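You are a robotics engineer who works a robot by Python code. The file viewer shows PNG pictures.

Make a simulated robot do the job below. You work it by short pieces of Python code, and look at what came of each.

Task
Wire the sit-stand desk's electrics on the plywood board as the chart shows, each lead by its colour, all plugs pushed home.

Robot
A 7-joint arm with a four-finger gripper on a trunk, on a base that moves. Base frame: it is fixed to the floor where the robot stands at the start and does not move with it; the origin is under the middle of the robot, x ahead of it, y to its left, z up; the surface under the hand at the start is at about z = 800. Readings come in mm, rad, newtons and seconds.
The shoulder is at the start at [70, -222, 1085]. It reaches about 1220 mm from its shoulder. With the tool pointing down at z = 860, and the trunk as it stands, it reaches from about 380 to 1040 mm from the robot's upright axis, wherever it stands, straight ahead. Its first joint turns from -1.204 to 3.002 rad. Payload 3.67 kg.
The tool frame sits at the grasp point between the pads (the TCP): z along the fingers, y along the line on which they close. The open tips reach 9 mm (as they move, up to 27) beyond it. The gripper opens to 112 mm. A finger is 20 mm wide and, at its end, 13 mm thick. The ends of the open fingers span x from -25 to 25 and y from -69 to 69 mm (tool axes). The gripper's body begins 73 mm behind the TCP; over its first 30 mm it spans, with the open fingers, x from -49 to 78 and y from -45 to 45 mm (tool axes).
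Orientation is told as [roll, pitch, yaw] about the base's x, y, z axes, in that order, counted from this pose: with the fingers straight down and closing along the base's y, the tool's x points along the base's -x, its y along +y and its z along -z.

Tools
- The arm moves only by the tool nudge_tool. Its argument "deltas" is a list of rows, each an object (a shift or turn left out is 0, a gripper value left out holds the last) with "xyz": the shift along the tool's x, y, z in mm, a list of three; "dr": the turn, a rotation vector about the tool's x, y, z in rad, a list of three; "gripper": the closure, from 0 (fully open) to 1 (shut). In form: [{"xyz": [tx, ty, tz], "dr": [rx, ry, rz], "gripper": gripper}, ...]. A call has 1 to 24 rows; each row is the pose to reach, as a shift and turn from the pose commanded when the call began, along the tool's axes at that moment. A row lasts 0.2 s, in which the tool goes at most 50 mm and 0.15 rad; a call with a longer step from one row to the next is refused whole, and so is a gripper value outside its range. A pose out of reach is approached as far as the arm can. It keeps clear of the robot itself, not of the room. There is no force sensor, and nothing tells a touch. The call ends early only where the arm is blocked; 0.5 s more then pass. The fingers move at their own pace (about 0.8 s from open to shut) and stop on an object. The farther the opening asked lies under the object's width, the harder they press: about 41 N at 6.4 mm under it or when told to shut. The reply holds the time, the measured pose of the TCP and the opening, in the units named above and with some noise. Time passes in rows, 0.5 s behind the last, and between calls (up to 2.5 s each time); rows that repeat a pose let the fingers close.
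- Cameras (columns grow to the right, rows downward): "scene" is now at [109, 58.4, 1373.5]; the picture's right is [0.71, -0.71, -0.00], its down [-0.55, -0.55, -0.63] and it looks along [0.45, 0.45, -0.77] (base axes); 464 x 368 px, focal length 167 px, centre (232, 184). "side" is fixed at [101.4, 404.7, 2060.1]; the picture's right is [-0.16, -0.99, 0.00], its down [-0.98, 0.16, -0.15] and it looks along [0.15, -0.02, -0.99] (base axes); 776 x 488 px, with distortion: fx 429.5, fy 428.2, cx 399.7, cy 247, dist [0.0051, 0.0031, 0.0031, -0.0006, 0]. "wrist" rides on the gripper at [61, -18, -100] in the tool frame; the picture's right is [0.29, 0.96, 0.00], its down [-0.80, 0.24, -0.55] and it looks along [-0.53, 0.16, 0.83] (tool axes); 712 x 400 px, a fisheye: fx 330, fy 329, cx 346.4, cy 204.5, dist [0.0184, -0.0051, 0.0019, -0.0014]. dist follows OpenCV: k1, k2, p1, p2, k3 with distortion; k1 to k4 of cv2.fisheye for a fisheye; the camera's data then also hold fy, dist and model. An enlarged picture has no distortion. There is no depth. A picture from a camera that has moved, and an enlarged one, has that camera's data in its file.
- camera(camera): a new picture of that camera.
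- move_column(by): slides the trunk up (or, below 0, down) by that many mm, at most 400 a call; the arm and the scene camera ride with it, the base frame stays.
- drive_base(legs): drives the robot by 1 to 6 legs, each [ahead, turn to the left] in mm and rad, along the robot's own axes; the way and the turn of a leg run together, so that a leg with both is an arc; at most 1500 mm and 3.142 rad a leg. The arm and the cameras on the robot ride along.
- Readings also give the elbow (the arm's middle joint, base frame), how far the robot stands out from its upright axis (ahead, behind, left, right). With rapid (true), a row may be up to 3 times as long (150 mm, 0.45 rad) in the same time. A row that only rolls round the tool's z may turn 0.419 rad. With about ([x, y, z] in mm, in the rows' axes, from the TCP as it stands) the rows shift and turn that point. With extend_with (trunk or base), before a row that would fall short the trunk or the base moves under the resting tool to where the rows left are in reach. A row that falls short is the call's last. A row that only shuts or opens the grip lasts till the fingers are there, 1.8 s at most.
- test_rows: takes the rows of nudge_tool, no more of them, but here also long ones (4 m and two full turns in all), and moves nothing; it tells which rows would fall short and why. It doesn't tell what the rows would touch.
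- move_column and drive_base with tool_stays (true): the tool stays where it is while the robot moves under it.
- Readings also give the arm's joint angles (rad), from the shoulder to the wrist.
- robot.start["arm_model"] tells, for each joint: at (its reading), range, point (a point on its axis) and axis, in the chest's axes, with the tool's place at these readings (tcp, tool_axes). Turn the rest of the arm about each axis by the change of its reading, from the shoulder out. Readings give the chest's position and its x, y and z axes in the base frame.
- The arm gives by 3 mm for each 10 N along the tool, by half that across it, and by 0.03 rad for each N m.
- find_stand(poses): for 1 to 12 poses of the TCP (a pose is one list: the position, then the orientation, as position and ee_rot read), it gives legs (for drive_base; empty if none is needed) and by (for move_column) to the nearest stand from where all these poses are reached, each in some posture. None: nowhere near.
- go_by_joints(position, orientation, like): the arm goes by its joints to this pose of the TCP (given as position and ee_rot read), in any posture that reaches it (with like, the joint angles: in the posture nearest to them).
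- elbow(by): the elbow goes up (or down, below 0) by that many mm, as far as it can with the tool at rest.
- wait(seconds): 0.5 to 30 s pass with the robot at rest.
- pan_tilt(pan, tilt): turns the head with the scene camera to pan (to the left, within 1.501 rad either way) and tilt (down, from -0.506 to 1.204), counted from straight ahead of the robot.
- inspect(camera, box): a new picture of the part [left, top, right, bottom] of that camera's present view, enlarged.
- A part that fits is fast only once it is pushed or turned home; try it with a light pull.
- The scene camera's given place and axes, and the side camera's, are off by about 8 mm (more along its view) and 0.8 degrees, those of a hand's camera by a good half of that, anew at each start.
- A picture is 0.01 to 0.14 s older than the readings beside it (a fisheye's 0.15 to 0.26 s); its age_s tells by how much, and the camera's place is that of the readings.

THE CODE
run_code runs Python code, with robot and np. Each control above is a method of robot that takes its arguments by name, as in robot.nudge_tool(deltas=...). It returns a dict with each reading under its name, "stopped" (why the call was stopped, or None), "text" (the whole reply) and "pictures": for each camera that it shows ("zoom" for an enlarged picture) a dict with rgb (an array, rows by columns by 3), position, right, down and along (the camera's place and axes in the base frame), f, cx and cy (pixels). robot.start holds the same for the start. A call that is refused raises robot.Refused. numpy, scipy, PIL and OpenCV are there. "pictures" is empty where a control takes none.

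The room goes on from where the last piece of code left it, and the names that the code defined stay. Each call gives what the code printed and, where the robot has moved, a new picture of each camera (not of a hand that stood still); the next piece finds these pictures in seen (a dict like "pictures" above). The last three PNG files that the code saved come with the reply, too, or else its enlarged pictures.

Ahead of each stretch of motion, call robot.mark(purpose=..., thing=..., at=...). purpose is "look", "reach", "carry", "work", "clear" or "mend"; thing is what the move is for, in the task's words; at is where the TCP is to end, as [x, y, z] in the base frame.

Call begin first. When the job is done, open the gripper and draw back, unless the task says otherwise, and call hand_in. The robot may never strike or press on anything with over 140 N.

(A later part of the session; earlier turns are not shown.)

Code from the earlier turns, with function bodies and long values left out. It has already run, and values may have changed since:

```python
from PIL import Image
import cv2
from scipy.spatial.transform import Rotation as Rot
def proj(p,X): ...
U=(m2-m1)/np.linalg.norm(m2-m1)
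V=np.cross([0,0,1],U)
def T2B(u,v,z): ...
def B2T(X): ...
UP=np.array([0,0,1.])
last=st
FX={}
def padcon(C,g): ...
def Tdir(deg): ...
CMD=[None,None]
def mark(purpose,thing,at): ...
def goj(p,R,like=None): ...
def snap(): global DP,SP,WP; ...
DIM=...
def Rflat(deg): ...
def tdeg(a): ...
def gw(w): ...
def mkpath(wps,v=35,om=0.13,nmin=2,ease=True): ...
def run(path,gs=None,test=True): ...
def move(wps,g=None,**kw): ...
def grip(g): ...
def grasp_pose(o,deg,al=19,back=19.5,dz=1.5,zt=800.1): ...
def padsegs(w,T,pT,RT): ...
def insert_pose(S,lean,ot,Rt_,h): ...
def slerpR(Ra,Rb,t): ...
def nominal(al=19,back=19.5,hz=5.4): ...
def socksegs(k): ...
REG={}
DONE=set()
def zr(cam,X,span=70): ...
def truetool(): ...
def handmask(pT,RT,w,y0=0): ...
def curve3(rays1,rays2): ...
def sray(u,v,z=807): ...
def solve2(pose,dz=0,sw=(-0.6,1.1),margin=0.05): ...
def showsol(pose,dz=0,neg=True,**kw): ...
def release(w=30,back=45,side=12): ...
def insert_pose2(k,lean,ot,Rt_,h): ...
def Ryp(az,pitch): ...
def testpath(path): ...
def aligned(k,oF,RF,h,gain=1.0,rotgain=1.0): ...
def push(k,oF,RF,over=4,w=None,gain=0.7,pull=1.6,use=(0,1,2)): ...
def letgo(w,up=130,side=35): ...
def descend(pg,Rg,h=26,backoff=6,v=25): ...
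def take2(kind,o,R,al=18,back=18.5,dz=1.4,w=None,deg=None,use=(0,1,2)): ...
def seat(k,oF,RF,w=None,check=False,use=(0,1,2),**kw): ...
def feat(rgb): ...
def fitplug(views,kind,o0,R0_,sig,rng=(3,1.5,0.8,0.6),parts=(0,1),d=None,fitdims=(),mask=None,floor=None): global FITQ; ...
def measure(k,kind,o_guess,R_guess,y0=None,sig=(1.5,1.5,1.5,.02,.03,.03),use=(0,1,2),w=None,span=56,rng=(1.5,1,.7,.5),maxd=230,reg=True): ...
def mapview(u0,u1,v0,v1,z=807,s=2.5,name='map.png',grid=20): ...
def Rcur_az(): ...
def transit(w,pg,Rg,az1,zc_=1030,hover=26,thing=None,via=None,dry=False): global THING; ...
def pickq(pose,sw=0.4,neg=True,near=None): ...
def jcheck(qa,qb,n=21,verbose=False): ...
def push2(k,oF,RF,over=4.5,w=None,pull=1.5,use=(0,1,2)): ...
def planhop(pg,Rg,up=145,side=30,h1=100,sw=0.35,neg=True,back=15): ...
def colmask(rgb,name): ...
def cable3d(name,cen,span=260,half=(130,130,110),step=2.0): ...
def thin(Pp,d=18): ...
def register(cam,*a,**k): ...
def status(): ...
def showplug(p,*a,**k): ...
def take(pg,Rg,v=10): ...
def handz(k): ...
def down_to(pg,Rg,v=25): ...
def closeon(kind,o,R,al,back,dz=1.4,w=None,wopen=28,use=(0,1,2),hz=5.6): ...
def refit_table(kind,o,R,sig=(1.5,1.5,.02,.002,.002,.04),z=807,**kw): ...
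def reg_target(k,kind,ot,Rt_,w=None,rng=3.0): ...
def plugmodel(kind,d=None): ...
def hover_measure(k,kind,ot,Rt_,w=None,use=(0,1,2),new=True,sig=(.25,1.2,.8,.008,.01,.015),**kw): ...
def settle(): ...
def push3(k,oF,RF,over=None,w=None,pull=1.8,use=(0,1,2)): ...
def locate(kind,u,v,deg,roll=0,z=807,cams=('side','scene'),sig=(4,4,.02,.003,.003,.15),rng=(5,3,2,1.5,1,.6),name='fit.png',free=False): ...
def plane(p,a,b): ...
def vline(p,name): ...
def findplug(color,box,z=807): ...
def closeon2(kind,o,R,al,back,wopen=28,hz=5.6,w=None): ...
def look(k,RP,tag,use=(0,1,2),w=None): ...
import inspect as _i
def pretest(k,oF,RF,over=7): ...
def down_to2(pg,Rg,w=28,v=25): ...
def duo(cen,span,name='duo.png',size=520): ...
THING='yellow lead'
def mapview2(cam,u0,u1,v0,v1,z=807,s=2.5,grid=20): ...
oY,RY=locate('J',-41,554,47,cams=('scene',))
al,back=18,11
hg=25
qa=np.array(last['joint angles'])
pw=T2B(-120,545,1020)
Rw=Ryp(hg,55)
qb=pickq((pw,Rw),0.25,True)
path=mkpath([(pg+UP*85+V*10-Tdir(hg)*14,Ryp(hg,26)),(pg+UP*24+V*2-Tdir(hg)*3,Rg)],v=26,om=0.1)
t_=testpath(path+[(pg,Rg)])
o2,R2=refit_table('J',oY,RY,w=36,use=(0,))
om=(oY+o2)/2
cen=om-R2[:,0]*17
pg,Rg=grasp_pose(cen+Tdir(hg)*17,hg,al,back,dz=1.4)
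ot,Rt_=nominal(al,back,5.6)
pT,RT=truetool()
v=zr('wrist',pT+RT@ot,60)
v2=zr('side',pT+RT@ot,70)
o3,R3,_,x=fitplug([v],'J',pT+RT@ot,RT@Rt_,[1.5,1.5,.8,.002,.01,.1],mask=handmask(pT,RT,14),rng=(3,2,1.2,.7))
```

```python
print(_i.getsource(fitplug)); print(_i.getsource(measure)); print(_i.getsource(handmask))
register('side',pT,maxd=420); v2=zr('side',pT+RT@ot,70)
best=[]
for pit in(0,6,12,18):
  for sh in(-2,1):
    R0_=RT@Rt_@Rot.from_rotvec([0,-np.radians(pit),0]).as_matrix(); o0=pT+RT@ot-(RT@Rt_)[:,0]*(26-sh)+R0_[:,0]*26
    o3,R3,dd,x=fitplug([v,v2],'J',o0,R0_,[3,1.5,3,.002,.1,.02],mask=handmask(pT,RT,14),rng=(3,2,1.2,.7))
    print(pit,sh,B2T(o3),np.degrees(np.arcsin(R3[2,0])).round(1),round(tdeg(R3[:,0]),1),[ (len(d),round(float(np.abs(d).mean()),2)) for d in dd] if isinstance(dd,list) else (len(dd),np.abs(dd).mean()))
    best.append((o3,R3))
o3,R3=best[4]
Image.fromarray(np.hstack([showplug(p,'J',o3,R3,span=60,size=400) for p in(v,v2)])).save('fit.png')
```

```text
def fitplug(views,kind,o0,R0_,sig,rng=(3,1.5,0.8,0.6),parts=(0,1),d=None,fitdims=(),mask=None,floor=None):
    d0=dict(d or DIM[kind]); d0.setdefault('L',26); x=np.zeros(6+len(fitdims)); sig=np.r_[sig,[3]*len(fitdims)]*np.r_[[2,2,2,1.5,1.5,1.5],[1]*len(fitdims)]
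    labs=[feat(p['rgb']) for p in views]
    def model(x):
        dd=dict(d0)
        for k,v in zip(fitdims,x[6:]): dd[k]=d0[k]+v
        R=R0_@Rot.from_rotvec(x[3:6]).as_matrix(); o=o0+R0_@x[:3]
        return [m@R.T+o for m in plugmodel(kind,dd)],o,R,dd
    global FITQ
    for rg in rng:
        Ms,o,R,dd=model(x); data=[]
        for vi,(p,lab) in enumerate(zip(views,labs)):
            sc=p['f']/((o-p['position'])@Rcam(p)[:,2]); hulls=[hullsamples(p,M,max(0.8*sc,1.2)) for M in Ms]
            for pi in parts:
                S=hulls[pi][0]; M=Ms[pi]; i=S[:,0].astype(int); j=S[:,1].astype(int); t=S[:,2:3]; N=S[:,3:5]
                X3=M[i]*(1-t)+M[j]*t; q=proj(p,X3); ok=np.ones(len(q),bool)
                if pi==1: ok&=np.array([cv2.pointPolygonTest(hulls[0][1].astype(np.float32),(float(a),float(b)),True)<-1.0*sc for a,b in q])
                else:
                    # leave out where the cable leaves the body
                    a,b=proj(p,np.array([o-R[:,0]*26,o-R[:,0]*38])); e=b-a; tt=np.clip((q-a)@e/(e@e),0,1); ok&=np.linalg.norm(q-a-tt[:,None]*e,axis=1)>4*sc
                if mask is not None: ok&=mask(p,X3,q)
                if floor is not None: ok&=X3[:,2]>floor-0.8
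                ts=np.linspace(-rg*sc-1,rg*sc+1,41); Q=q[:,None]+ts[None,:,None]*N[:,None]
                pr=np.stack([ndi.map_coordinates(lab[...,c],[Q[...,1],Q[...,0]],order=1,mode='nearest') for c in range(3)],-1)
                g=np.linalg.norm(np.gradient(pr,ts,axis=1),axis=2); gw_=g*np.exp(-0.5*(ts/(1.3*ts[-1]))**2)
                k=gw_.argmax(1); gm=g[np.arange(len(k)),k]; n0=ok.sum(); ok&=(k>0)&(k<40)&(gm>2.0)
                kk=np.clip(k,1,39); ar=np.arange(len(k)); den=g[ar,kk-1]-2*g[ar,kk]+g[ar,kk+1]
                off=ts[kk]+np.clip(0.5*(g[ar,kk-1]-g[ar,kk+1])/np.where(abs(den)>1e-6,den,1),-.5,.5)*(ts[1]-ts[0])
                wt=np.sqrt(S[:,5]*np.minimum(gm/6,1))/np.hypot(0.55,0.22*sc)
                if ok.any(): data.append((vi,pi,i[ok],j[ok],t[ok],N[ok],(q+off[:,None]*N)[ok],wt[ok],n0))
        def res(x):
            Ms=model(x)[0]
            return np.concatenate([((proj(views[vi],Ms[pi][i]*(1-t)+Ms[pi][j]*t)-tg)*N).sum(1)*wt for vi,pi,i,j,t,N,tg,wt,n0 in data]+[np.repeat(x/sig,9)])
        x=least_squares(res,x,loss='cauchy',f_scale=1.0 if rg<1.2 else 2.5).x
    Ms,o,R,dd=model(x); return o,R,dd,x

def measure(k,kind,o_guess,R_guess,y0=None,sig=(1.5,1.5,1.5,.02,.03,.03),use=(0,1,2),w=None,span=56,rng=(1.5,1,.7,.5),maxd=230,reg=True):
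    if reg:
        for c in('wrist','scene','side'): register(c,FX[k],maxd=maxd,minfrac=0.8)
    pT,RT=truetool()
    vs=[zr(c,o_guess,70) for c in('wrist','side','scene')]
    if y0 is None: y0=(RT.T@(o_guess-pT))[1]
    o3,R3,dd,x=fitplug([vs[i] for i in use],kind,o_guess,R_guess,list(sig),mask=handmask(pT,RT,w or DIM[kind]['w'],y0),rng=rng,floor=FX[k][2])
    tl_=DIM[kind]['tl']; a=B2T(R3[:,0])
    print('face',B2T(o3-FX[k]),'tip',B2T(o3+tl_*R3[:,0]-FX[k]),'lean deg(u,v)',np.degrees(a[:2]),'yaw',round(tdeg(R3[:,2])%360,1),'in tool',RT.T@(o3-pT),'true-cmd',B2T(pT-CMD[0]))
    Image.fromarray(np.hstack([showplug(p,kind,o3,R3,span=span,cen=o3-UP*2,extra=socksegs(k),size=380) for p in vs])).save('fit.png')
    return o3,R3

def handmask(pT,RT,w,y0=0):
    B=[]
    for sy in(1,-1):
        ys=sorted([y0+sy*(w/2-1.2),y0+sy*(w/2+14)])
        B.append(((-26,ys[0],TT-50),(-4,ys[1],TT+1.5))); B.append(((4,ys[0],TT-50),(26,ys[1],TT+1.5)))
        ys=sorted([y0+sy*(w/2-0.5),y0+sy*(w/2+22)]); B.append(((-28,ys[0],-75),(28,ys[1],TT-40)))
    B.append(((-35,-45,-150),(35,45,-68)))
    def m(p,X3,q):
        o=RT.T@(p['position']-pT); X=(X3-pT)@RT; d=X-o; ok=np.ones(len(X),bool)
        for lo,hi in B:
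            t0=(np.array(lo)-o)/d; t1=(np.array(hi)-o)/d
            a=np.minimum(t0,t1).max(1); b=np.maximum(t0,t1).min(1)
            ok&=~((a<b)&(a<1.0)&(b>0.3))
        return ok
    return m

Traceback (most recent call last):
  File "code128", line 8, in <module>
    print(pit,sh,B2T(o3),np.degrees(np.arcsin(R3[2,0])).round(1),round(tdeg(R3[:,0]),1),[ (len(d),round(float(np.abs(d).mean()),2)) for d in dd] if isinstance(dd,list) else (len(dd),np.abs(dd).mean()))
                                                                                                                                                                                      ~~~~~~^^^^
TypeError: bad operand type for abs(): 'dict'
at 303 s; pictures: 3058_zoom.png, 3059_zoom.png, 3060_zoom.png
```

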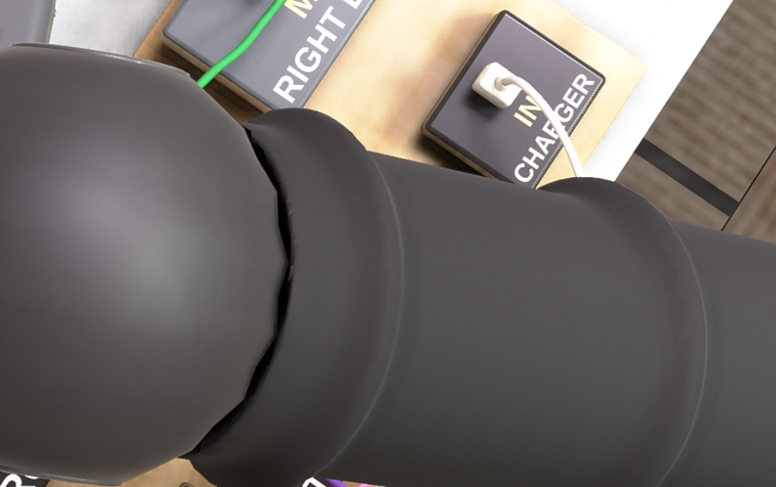

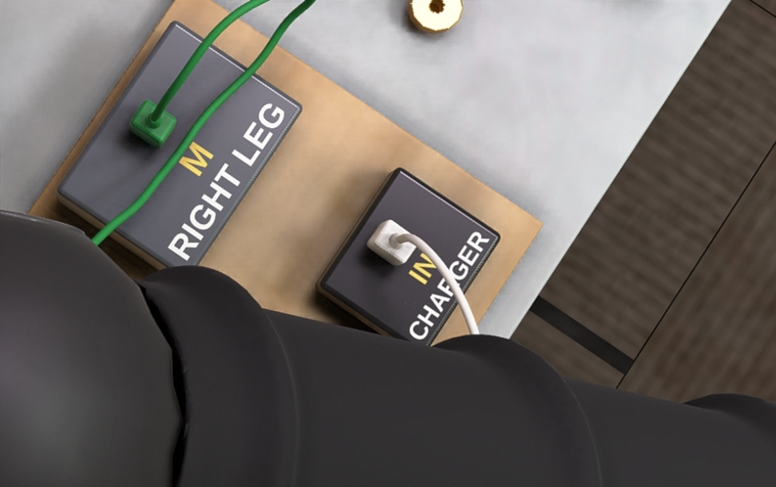

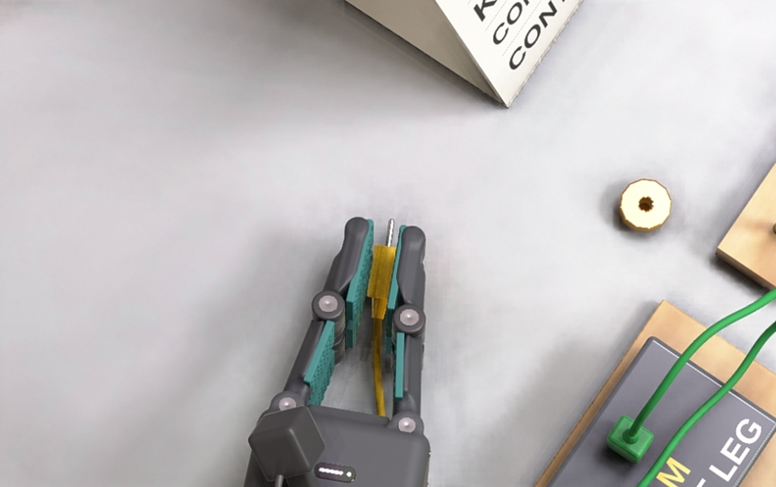

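```python
best=[]
for pit in(0,6,12,18):
  for sh in(-2,1):
    R0_=RT@Rt_@Rot.from_rotvec([0,-np.radians(pit),0]).as_matrix(); o0=pT+RT@ot-(RT@Rt_)[:,0]*(26-sh)+R0_[:,0]*26
    o3,R3,dd,x=fitplug([v,v2],'J',o0,R0_,[3,1.5,3,.002,.1,.02],mask=handmask(pT,RT,14),rng=(3,2,1.2,.7))
    print(pit,sh,B2T(o3),np.degrees(np.arcsin(R3[2,0])).round(1),round(tdeg(R3[:,0]),1),RT.T@(o3-pT))
    best.append((o3,R3))
o3,R3=best[4]
Image.fromarray(np.hstack([showplug(p,'J',o3,R3,span=60,size=400) for p in(v,v2)])).save('fit.png')
```

```text
0 -2 [-40.34 546.54 812.15] 5.9 24.3 [-12.47   1.37  31.44]
0 1 [-40.34 546.56 812.13] 6.0 24.3 [-12.49   1.35  31.46]
6 -2 [-40.26 546.62 812.32] 7.5 24.3 [-12.28   1.32  31.49]
6 1 [-40.25 546.62 812.33] 7.7 24.3 [-12.27   1.33  31.49]
12 -2 [-40.03 546.65 812.27] 11.3 25.0 [-12.26   1.4   31.72]
12 1 [-40.09 546.7  812.42] 9.9 24.0 [-12.12   1.32  31.64]
18 -2 [-41.27 548.41 814.16] 11.0 26.2 [-10.59  -0.73  30.77]
18 1 [-40.66 547.69 813.08] 11.0 25.0 [-11.53   0.18  31.34]
at 303 s; pictures: fit.png
```

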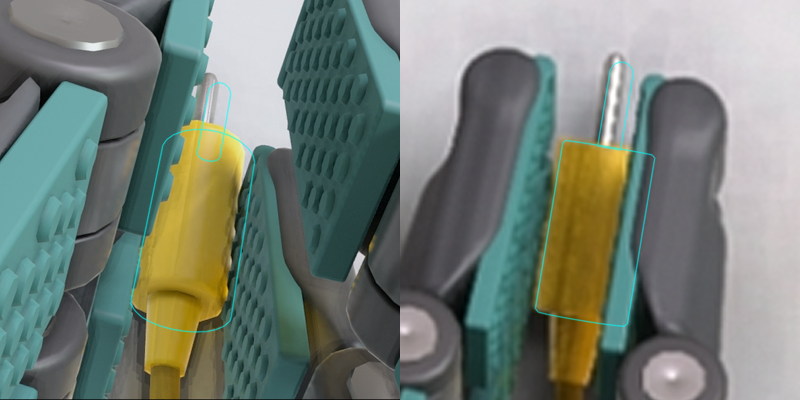

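```python
mark('mend',THING,pg)
run([(pg,Rg),(pg,Rg)],[gw(18.0)],test=False); settle(); snap(); status()
pT,RT=truetool()
o0=pT+RT@nominal(al,9,5.6)[0]; o0[2]=807
o2,R2=refit_table('J',o0,Rflat(hg+5),w=18,use=(0,1))
on,Rn=nominal(al,back,5.6); print('offset',Rn.T@(RT.T@(o2-pT)-on),'yaw',np.degrees(np.arcsin((RT.T@R2[:,0])[1])))
```

```text
t 304.7 tcp [-65. 536. 834.] w 17.5 q [2.283, -0.19, 0.188, 2.182, -1.546, -1.276, -0.087] elbow [-213.  378. 1377.]
plug [-43.68 548.31 807.  ] heading 35.3 pitch -0.0 moved [-2.03  2.    0.  ] true-cmd [-0.41  0.77 -0.51] reg 0
offset [-4.2   1.81 -0.24] yaw -10.269895411177492
at 305 s; pictures: scene, wrist, side, fit.png
```

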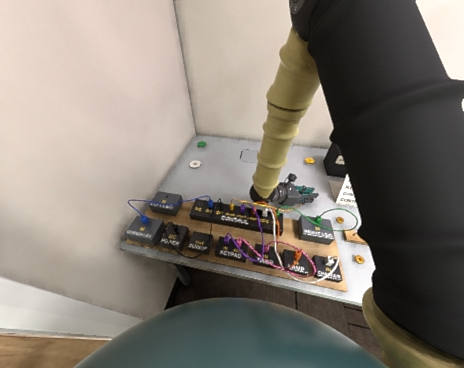

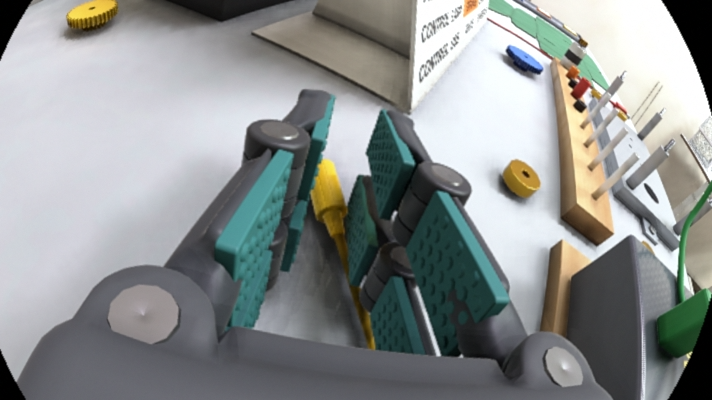

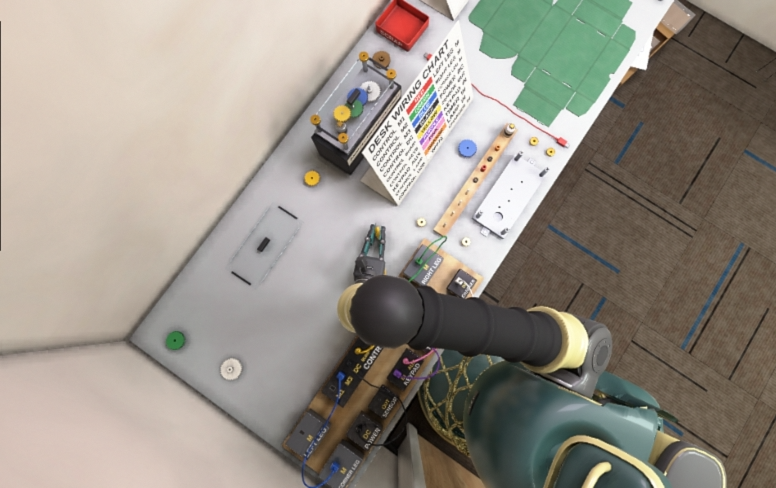

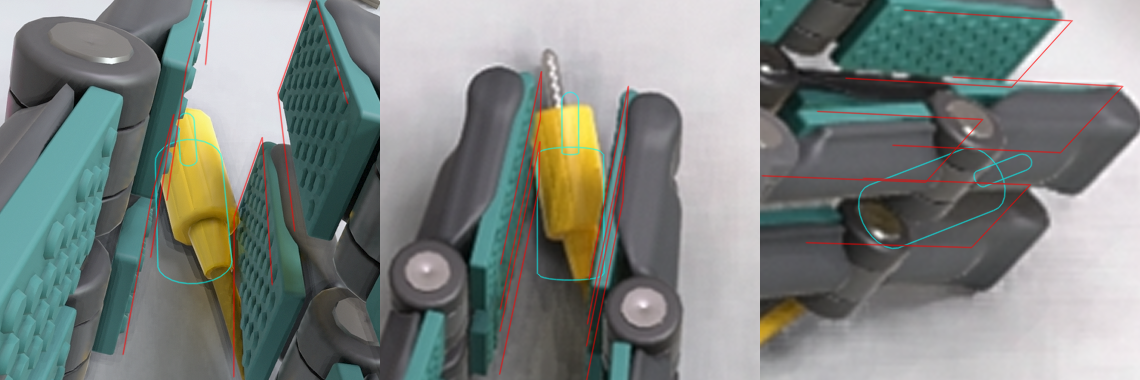

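```python
o2,R2=refit_table('J',T2B(-40.5,553,807),Rflat(42),w=18,use=(0,1))
print('offset',Rn.T@(RT.T@(o2-pT)-on))
oN=T2B(-107,686,807); hN=52
pN,RN=grasp_pose(oN,hN,18,13,dz=1.6)
wps=[(pg+UP*50+V*14,Ryp(27,20)),(T2B(-95,640,945),Ryp(42,22)),(pN+UP*55+Tdir(hN)*12,RN),(pN+UP*10+Tdir(hN)*1,RN),(pN,RN)]
path=mkpath(wps,v=30,om=0.1); t_=testpath(path); print(len(path),t_,B2T(pN-RN[:,2]*221.5)); assert t_.startswith('every')
mark('mend',THING,pN)
run([(pg,Rg)],[1.0],test=False); status(); assert 12<last['gripper_width']<17
run(path); run([(pN,RN)],[gw(28)],test=False); settle(); snap(); status()
pT,RT=truetool()
o2,R2=refit_table('J',oN,Rflat(hN),w=28,use=(0,1))
```

```text
plug [-38.72 556.   807.  ] heading 49.9 pitch -0.0 moved [3.34 1.04 0.  ] true-cmd [-0.41  0.77 -0.51] reg 0
offset [ 3.55  6.68 -0.26]
13 every row is in reach [-255.46  495.98  902.11]
t 305.3 tcp [-65. 536. 834.] w 14.0 q [2.285, -0.19, 0.188, 2.182, -1.545, -1.276, -0.089] elbow [-213.  373. 1380.]
t 309.4 tcp [-126.  663.  834.] w 27.6 q [2.262, -0.176, 0.148, 2.077, -2.021, -1.178, -0.164] elbow [-206.  389. 1371.]
plug [-106.84  687.    807.  ] heading 56.8 pitch -0.0 moved [0.89 0.49 0.  ] true-cmd [ 0.3   0.51 -0.1 ] reg 0
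at 309 s; pictures: scene, wrist, side, fit.png
```

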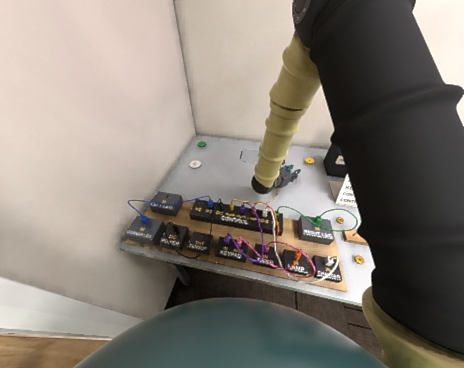

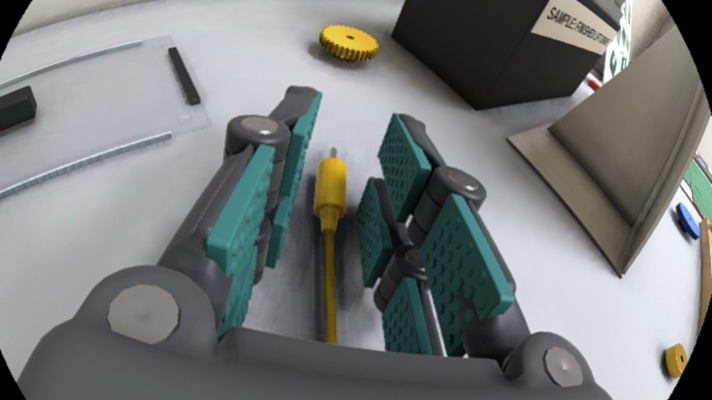

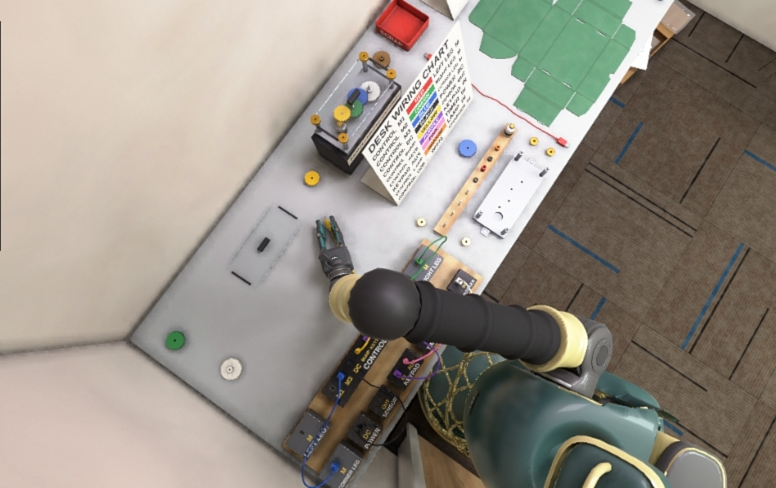

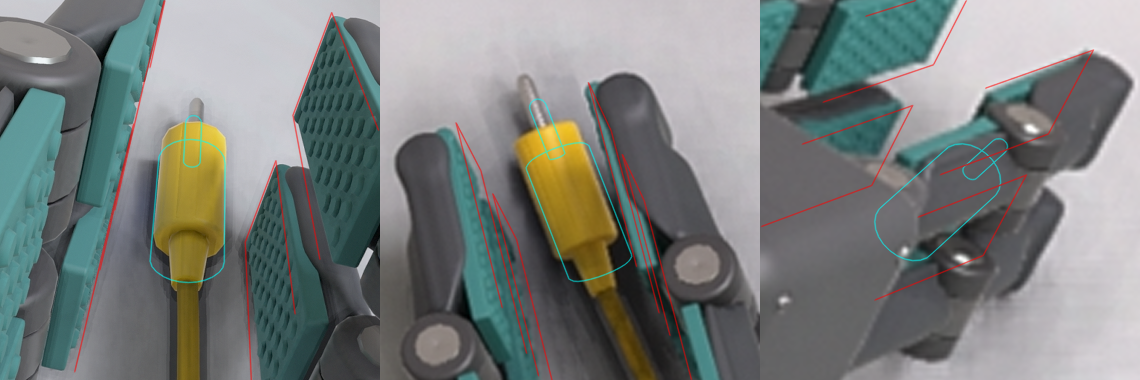

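```python
o2,R2=refit_table('J',o2+R2[:,0]*4.5,R2,w=28,use=(0,1))
o2,R2=refit_table('J',o2,R2,w=28,use=(0,1))
hd=tdeg(R2[:,0]); al,back=18,16.5
pg,Rg=grasp_pose(o2,hd,al,back,dz=1.4); print(B2T(pg-CMD[0]),hd)
```

```text
plug [-103.9   691.18  807.  ] heading 56.0 pitch -0.0 moved [ 0.6  -0.17  0.  ] true-cmd [ 0.3   0.51 -0.1 ] reg 0
plug [-103.86  691.24  807.  ] heading 56.1 pitch -0.0 moved [ 0.07 -0.    0.  ] true-cmd [ 0.3   0.51 -0.1 ] reg 0
[ 2.98  1.03 -0.2 ] 56.148568383600555
at 309 s; pictures: fit.png
```

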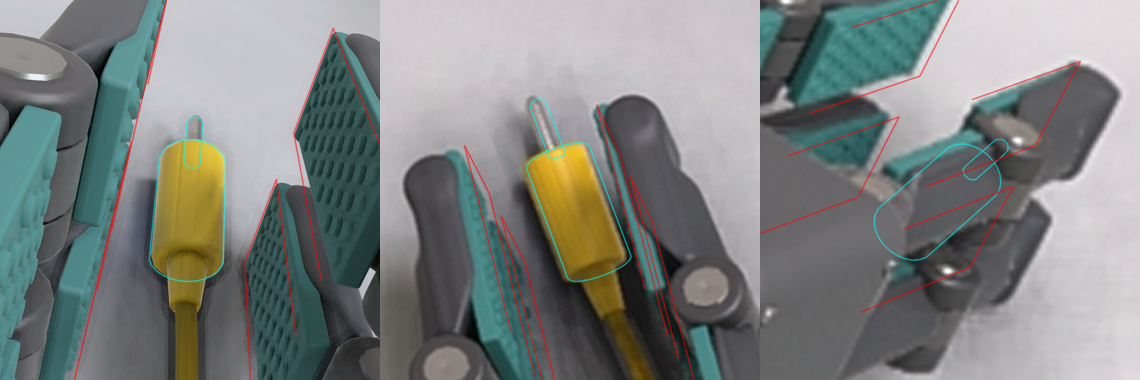

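```python
pg=pg-T2B(0.3,0.5,0)
mark('reach',THING,pg)
run([(pg,Rg),(pg,Rg),(pg,Rg)],[None,None,1.0]); settle(); snap(); status()
ot,Rt_=nominal(al,back,5.6)
def inhand(kind,ot,Rt_,cams=('wrist','side'),w=None):
    REG['wrist']=np.zeros(6); pT,RT=truetool()
    vs=[zr(c,pT+RT@ot,65) for c in cams]
    o3,R3,_,x=fitplug(vs,kind,pT+RT@ot,RT@Rt_,[2,1.5,1.5,.002,.05,.02],mask=handmask(pT,RT,w or DIM[kind]['w']),rng=(3,2,1.2,.7))
    print('shift',x[:3],'turn deg',np.degrees(x[3:]))
    Image.fromarray(np.hstack([showplug(p,kind,o3,R3,span=60,size=400) for p in vs])).save('fit.png')
    return RT.T@(o3-pT),RT.T@R3
otm,Rtm=inhand('J',ot,Rt_)
```

```text
t 311.0 tcp [-123.  663.  833.] w 14.0 q [2.267, -0.166, 0.136, 2.108, -2.117, -1.173, -0.133] elbow [-201.  385. 1370.]
shift [ 0.44 -0.14 -0.51] turn deg [-0.   0.3 -0.5]
at 311 s; pictures: scene, wrist, side, fit.png
```

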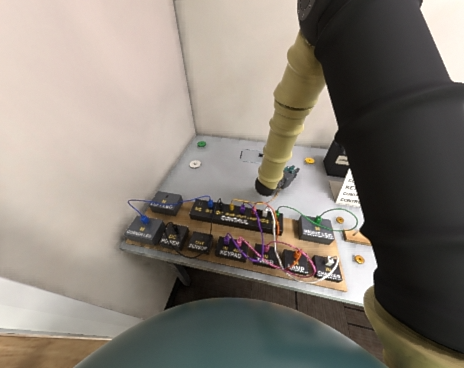

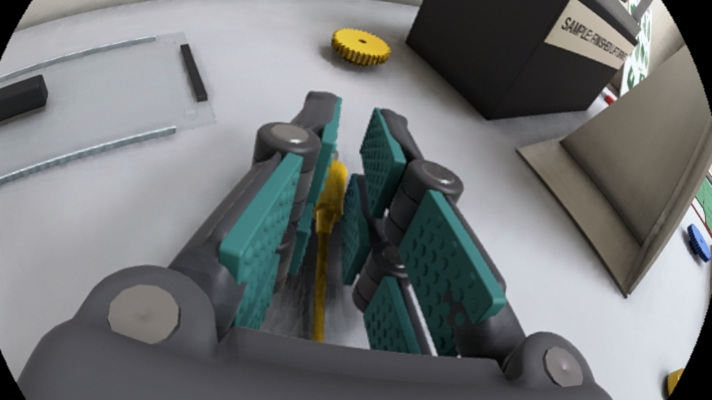

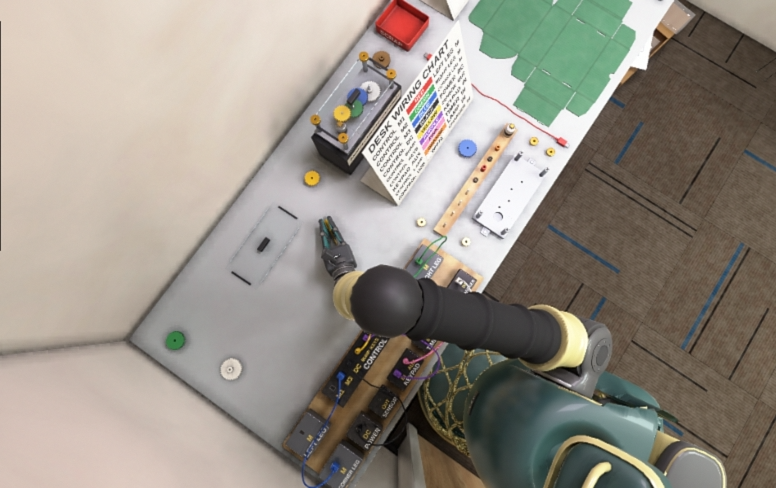

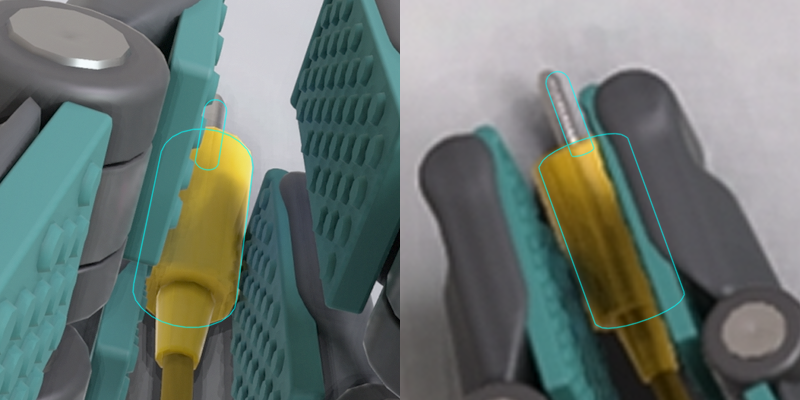

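```python
ot=ot+Rt_[:,0]*0.4
ph,Rh=insert_pose2('SE',90,ot,Rt_,13+6); print(B2T(ph))
p0=CMD[0]
wps=[(p0+UP*48-Tdir(hd)*14,Ryp(hd,23)),(T2B(-200,600,1000),Ryp(66,52)),(T2B(-325,465,1065),Ryp(80,85)),(T2B(-412,335,1040),Ryp(89,103)),(ph+UP*65,Rh),(ph,Rh)]
path=mkpath(wps,v=38,om=0.13); t_=testpath(path+[(ph-UP*26,Rh)]); print(len(path),t_); assert t_.startswith('every')
mark('carry',THING,ph)
run(path); settle()
oF,RF=hover_measure('SE','J',ot,Rt_)
```

```text
[-428.64  295.66  891.6 ]
22 every row is in reach
t 316.4 tcp [-429.  295.  891.] w 14.0 q [2.342, 0.14, 0.916, 2.161, -0.6, -0.824, -1.73] elbow [ -62.  382. 1417.]
target outline: points 39 offset [ 0.39 -0.75] sockets 0
nominal [-0.08  0.4  18.83]
face [ 0.    0.37 18.72] tip [0.07 0.34 5.72] lean deg(u,v) [ 0.27 -0.14] yaw 89.9 in tool [-14.44   0.08  40.96] true-cmd [-0.02  0.42 -0.19]
at 316 s; pictures: scene, wrist, side, fit.png
```

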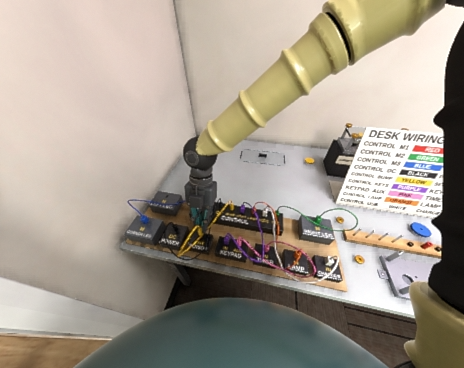

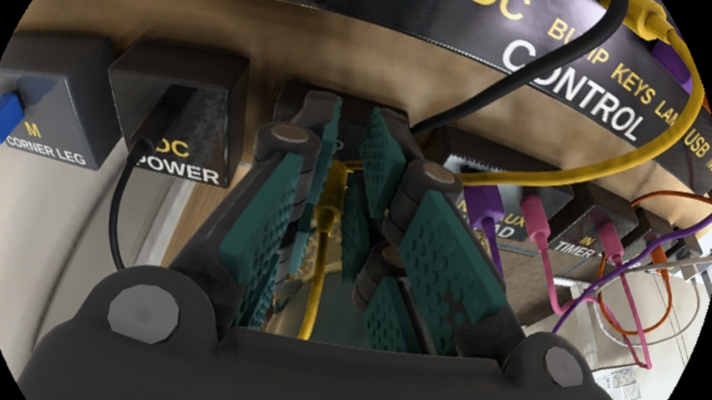

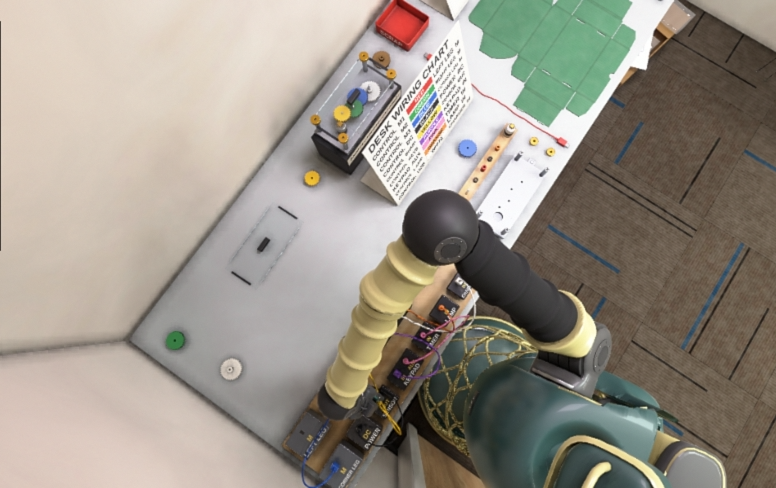

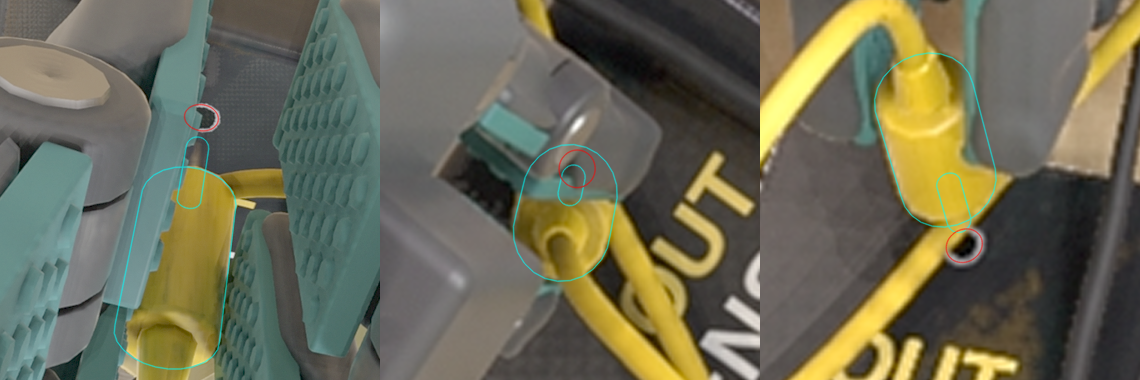

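```python
c=FX['SE']+UP*15
ims=[zr(k,c,170)['rgb'] for k in('wrist','side','scene')]
Image.fromarray(np.hstack([cv2.resize(i[:, (i.shape[1]-i.shape[0])//2:(i.shape[1]+i.shape[0])//2],(480,480)) for i in ims])).save('ov.png')
def cableN(name,cen,span,half,step,cams):
    vs=[zr(c,cen,span) for c in cams]; T=B2T(cen)
    g=np.stack(np.meshgrid(*[np.arange(T[i]-half[i],T[i]+half[i],step) for i in range(3)],indexing='ij'),-1).reshape(-1,3); g=g[g[:,2]>800]
    X=g[:,:1]*U+g[:,1:2]*V+g[:,2:]*UP; ok=np.ones(len(X),bool)
    for p in vs:
        m=colmask(p['rgb'],name); q=np.round(proj(p,X[ok])).astype(int); ins=(q[:,0]>=0)&(q[:,0]<m.shape[1])&(q[:,1]>=0)&(q[:,1]<m.shape[0])
        r=np.zeros(len(q),bool); r[ins]=m[q[ins,1],q[ins,0]]; ok[np.nonzero(ok)[0][~r]]=False
    return g[ok]
s0=B2T(FX['SE'])
print('wrist+scene'); print(thin(cableN('yellow',c+UP*10,200,(70,70,45),1.0,('wrist','scene')),8)-s0.round())
print('side+scene'); print(thin(cableN('yellow',c+UP*10-V*20,260,(90,110,70),1.5,('side','scene')),14)-s0.round())
```

```text
wrist+scene
[[ -4.   0.  46.]
 [ -3.   5.  54.]
 [ -1. -26.  27.]
 [  1.   3.  56.]
 [  2.  -3.  52.]
 [  3.  -4.  68.]
 [  0.   4.  18.]
 [  4. -12.  62.]
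 [  4. -10.  46.]
 [  1.  -3.  11.]
 [  5. -29.  35.]
 [  3. -18.  -3.]
 [  7. -37.  49.]
 [  5. -14.  67.]
 [  5.  -1.  46.]
 [  7. -51.  66.]
 [  7. -43.  57.]
 [  6. -19.  38.]
 [  8. -44.  63.]
 [  7. -11.  38.]
 [  6.  -5.  42.]
 [  9. -34.  28.]
 [  8. -37.  56.]
 [  7. -29.  49.]
 [  8. -15.  34.]
 [  9. -47.  69.]
 [ 11. -30.  24.]
 [ 10. -16.   0.]
 [ 41.  47.  54.]
 [ 45.  60.  61.]
 [ 44.  54.  57.]
 [ 47.  64.  66.]
 [ 48.  61.  61.]
 [ 51.  65.  64.]
 [ 54.  69.  66.]]
side+scene
[[-32. -78.  32.]
 [-31. -69.  20.]
 [-28. -83.  49.]
 [-23. -72.  42.]
 [-27. -58.  14.]
 [-25. -80.  59.]
 [-22. -60.  26.]
 [-22. -68.  55.]
 [-22. -47.   9.]
 [-20. -80.  74.]
 [-20. -66.  70.]
 [-18. -49.  21.]
 [-18. -31.   0.]
 [-18. -56.  70.]
 [-15. -36.  13.]
 [-17. -18. -12.]
 [-14. -10. -23.]
 [-17. -61.  37.]
 [-15. -63.  81.]
 [-15. -75.  87.]
 [-14. -47.  28.]
 [-13. -47.  78.]
 [-11. -24.   7.]
 [-10.  -9.  -9.]
 [-12.  -7. -34.]
 [-10. -65.  92.]
 [ -8. -50.  89.]
 [-10. -31.  20.]
 [ -7. -38.  87.]
 [ -5. -20.  16.]
 [ -5. -10.   4.]
 [ -5. -40.  94.]
 [ -1.  -6.  18.]
 [  0.  -4.  33.]
 [ -1. -25.  90.]
 [  4. -18. -12.]
 [  3.  -5.  47.]
 [  5. -11.  79.]
 [  2. -16.  28.]
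 [  5.  -8.  61.]
 [  6. -14.  92.]
 [  7.  -6.  70.]
 [ 10. -19.   1.]
 [ 10. -16.  45.]
 [ 12. -13.  81.]
 [ 12. -16.  61.]
 [ 14. -16.  73.]
 [ 21.  22.  30.]
 [ 27.  28.  39.]
 [ 31.  35.  40.]
 [ 34.  37.  48.]
 [ 38.  45.  48.]
 [ 41.  45.  58.]
 [ 44.  54.  56.]
 [ 46.  54.  67.]
 [ 47.  51.  83.]
 [ 49.  61.  64.]
 [ 52.  60.  74.]]
at 316 s; pictures: ov.png
```

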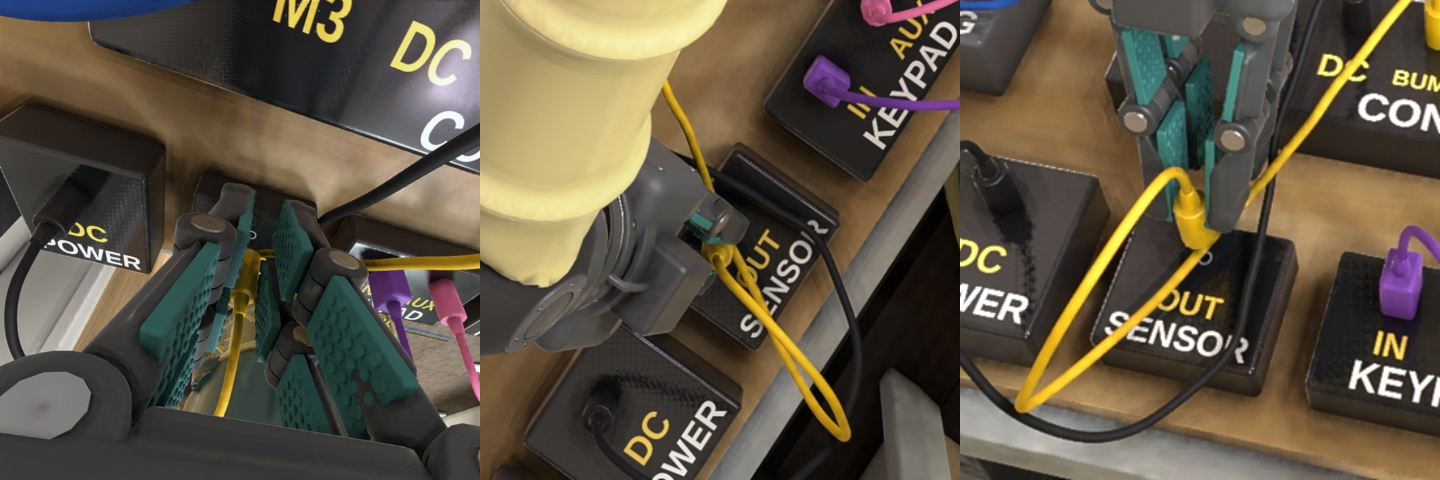

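```python
pT,RT=truetool(); otm=RT.T@(oF-pT); Rtm=RT.T@RF
def hov(lean,h,du=0,dv=0):
    p,R=insert_pose2('SE',lean,otm,Rtm,h); return p+U*du+V*dv,R
ph,Rh=hov(172,19)
wps=[hov(100,42,-8,3),hov(135,52,-16,4),hov(168,36,-12,2),(ph,Rh)]
path=mkpath(wps,v=25,om=0.14); t_=testpath(path+[(ph-UP*27,Rh)]); print(len(path),t_); assert t_.startswith('every')
mark('mend',THING,ph)
run(path); settle()
oF,RF=hover_measure('SE','J',otm,Rtm)
c=FX['SE']+UP*15
def trio(c,span=170):
    ims=[zr(k,c,span)['rgb'] for k in('wrist','side','scene')]
    Image.fromarray(np.hstack([cv2.resize(i[:, (i.shape[1]-i.shape[0])//2:(i.shape[1]+i.shape[0])//2],(480,480)) for i in ims])).save('ov.png')
trio(c)
```

```text
13 every row is in reach
t 319.9 tcp [-455.  273.  891.] w 14.0 q [2.192, 0.019, 1.159, 2.098, -0.962, -1.241, -2.67] elbow [-138.  415. 1363.]
target outline: points 35 offset [-0.26  0.34] sockets 1
nominal [-0.58  0.71 18.83]
face [-0.93  0.64 18.83] tip [-0.93  0.58  5.83] lean deg(u,v) [-0.01 -0.27] yaw 171.8 in tool [-14.12  -0.03  40.85] true-cmd [-0.57  0.81 -0.18]
at 320 s; pictures: scene, wrist, side, fit.png, ov.png
```

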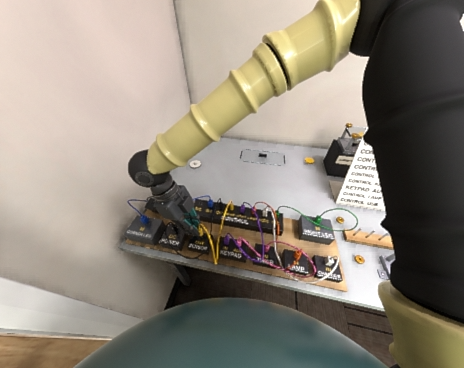

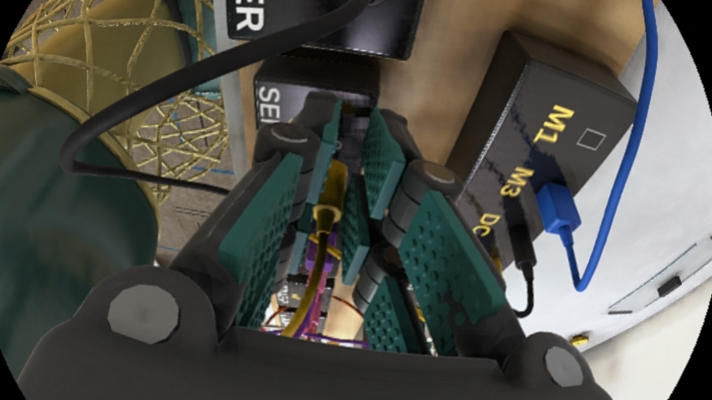

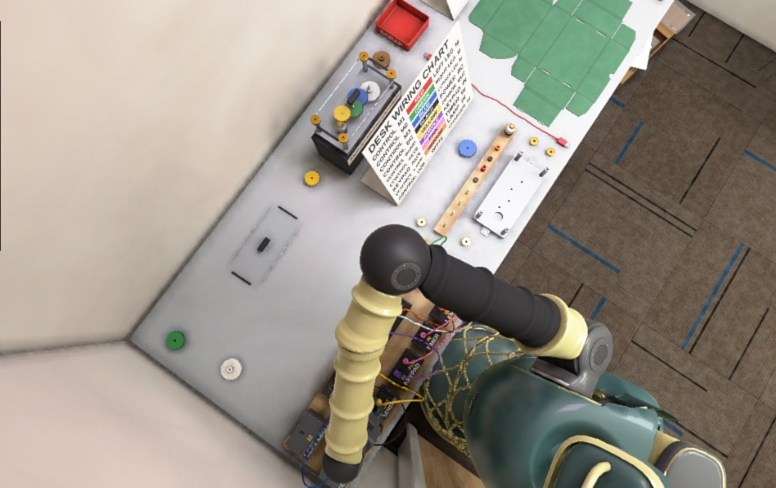

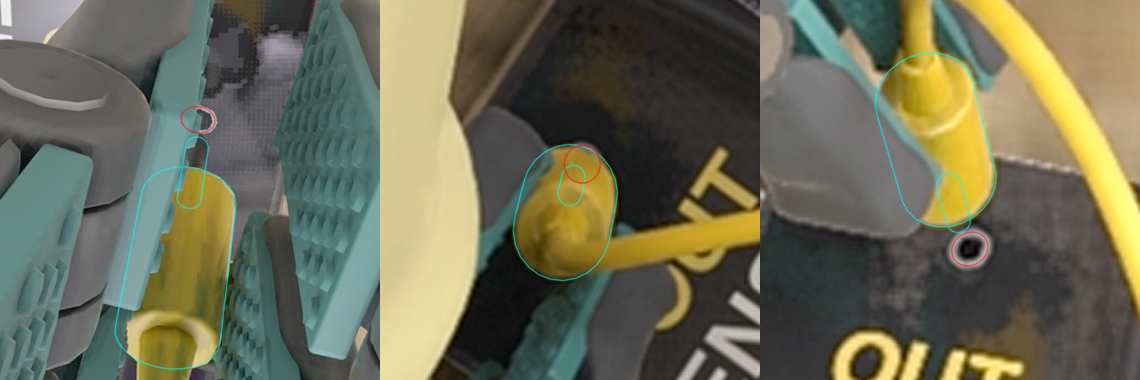

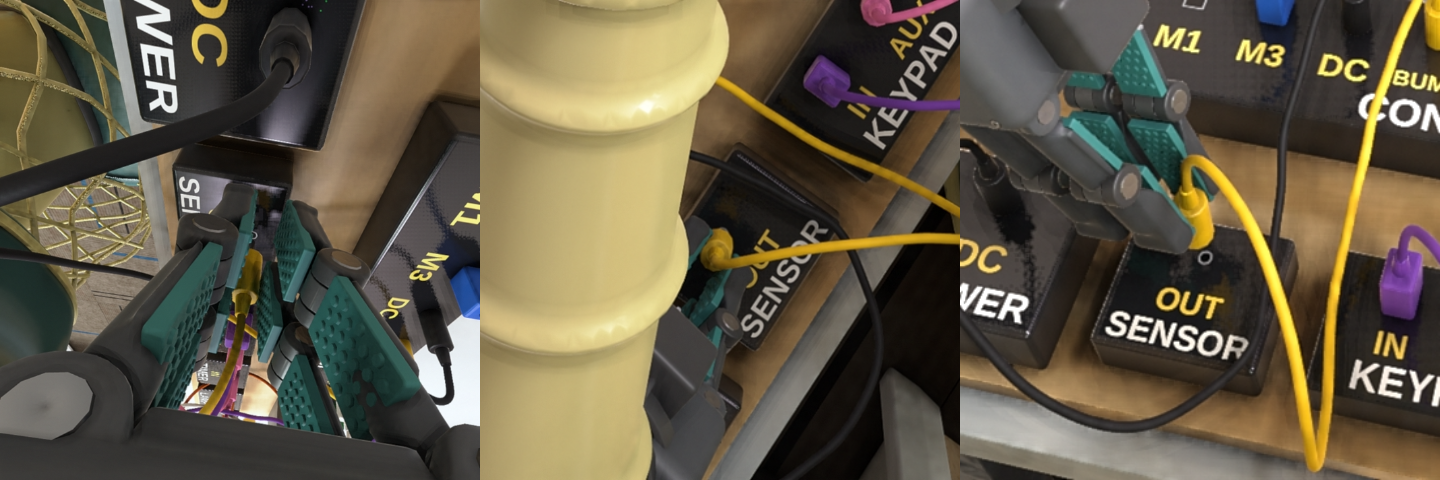

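```python
r_=pretest('SE',oF,RF); print(r_); assert r_.startswith('every')
oS,RS=push3('SE',oF,RF)
```

```text
every row is in reach
pushed 5.5: hand held back by 5.0 face by hand -0.2 sockets 1 w 14.0 t 321.7
face [ 0.22  0.09 -0.25] tip [  0.23   0.03 -13.25] lean deg(u,v) [ 0.04 -0.26] yaw 171.8 in tool [-14.29  -0.8   40.95] true-cmd [-0.64  1.69  4.84]
pulled: hand held back by -2.1 face by hand -0.8 sockets 1 w 14.0 t 322.5
face [ 0.4   0.14 -0.11] tip [  0.38   0.09 -13.11] lean deg(u,v) [-0.07 -0.25] yaw 171.8 in tool [-14.85  -0.19  40.39] true-cmd [-0.39  1.11 -2.33]
at 323 s; pictures: scene, wrist, side, fit.png
```

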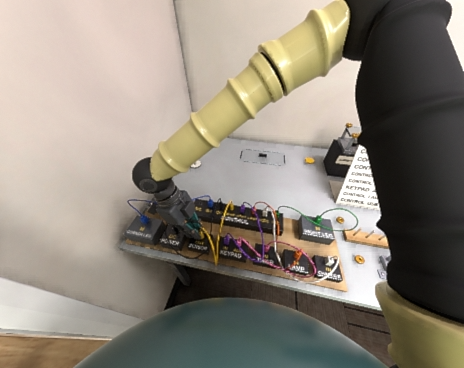

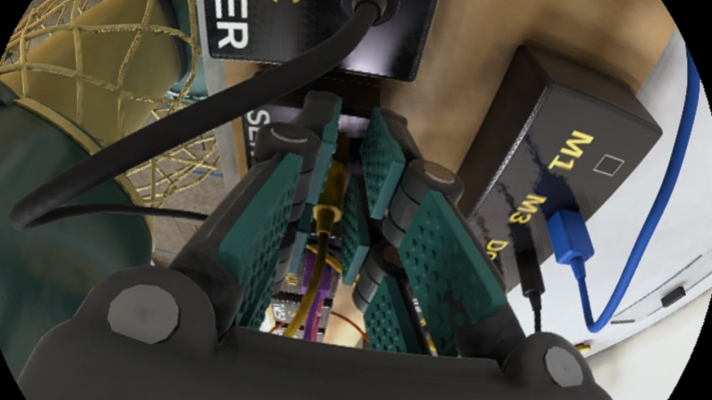

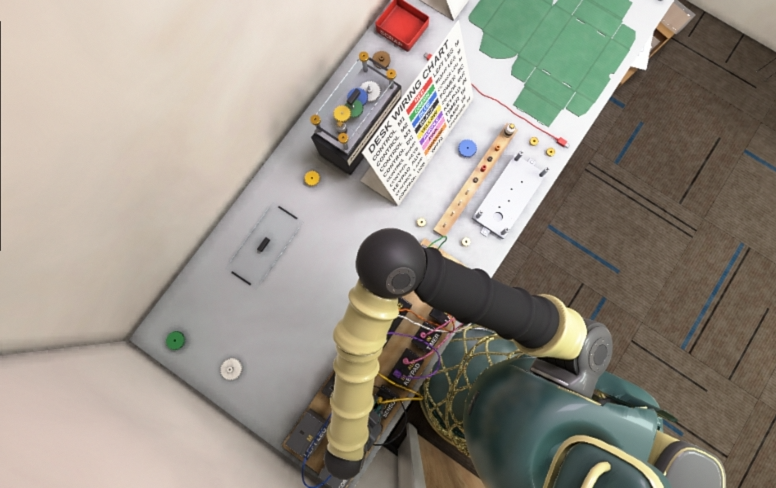

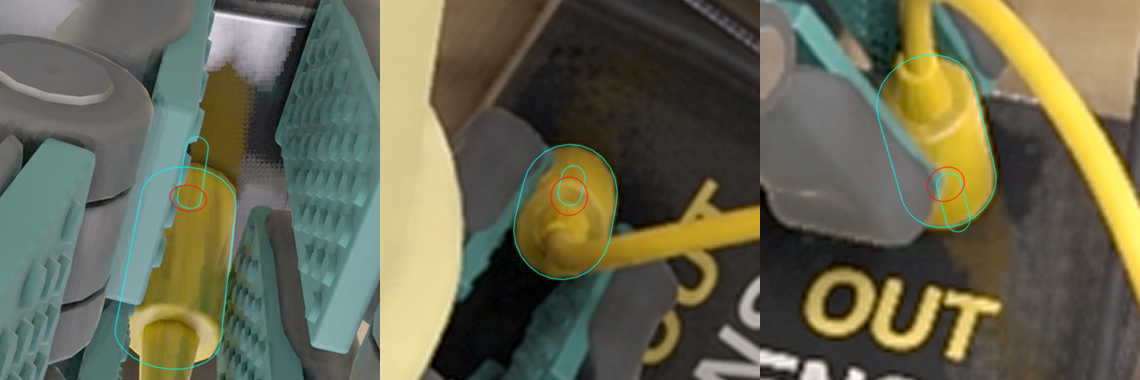

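```python
DONE.add('SE')
register('side',T2B(-100,350,850),maxd=500)
mapview(330,720,170,900,z=803,s=1.5,grid=50,name='map.png')
mapview(410,620,180,400,z=807,s=4,grid=20,name='map2.png')
mapview(400,620,620,840,z=807,s=4,grid=20,name='map3.png')
print(last['text'])
```

```text
time_s: 322.5
position: [-139.3, 511.2, 873.7]
ee_rot: [-0.004, -0.308, -0.902]
gripper_width: 14.0
joint angles: [2.18, 0.003, 1.134, 2.107, -0.991, -1.208, -2.656]
elbow: [182.2, 402.2, 1352.7]
joints allow a turn about the tool's z of: [1.92, -0.524]
trunk travel left (down, up): [-519.0, 321.0]
robot x, y, heading: [-262.9, 89.5, 0.98]
stands out: [595.0, 280.0, 300.0, 300.0]
chest position: [-257.2, 89.3, 1070.4]
chest axes: [[0.5579, 0.8299, -0.0003], [-0.8299, 0.5579, 0.0001], [0.0003, 0.0002, 1.0]]
head pan, tilt: [0.03, 0.799]
at 323 s; pictures: map.png, map2.png, map3.png
```

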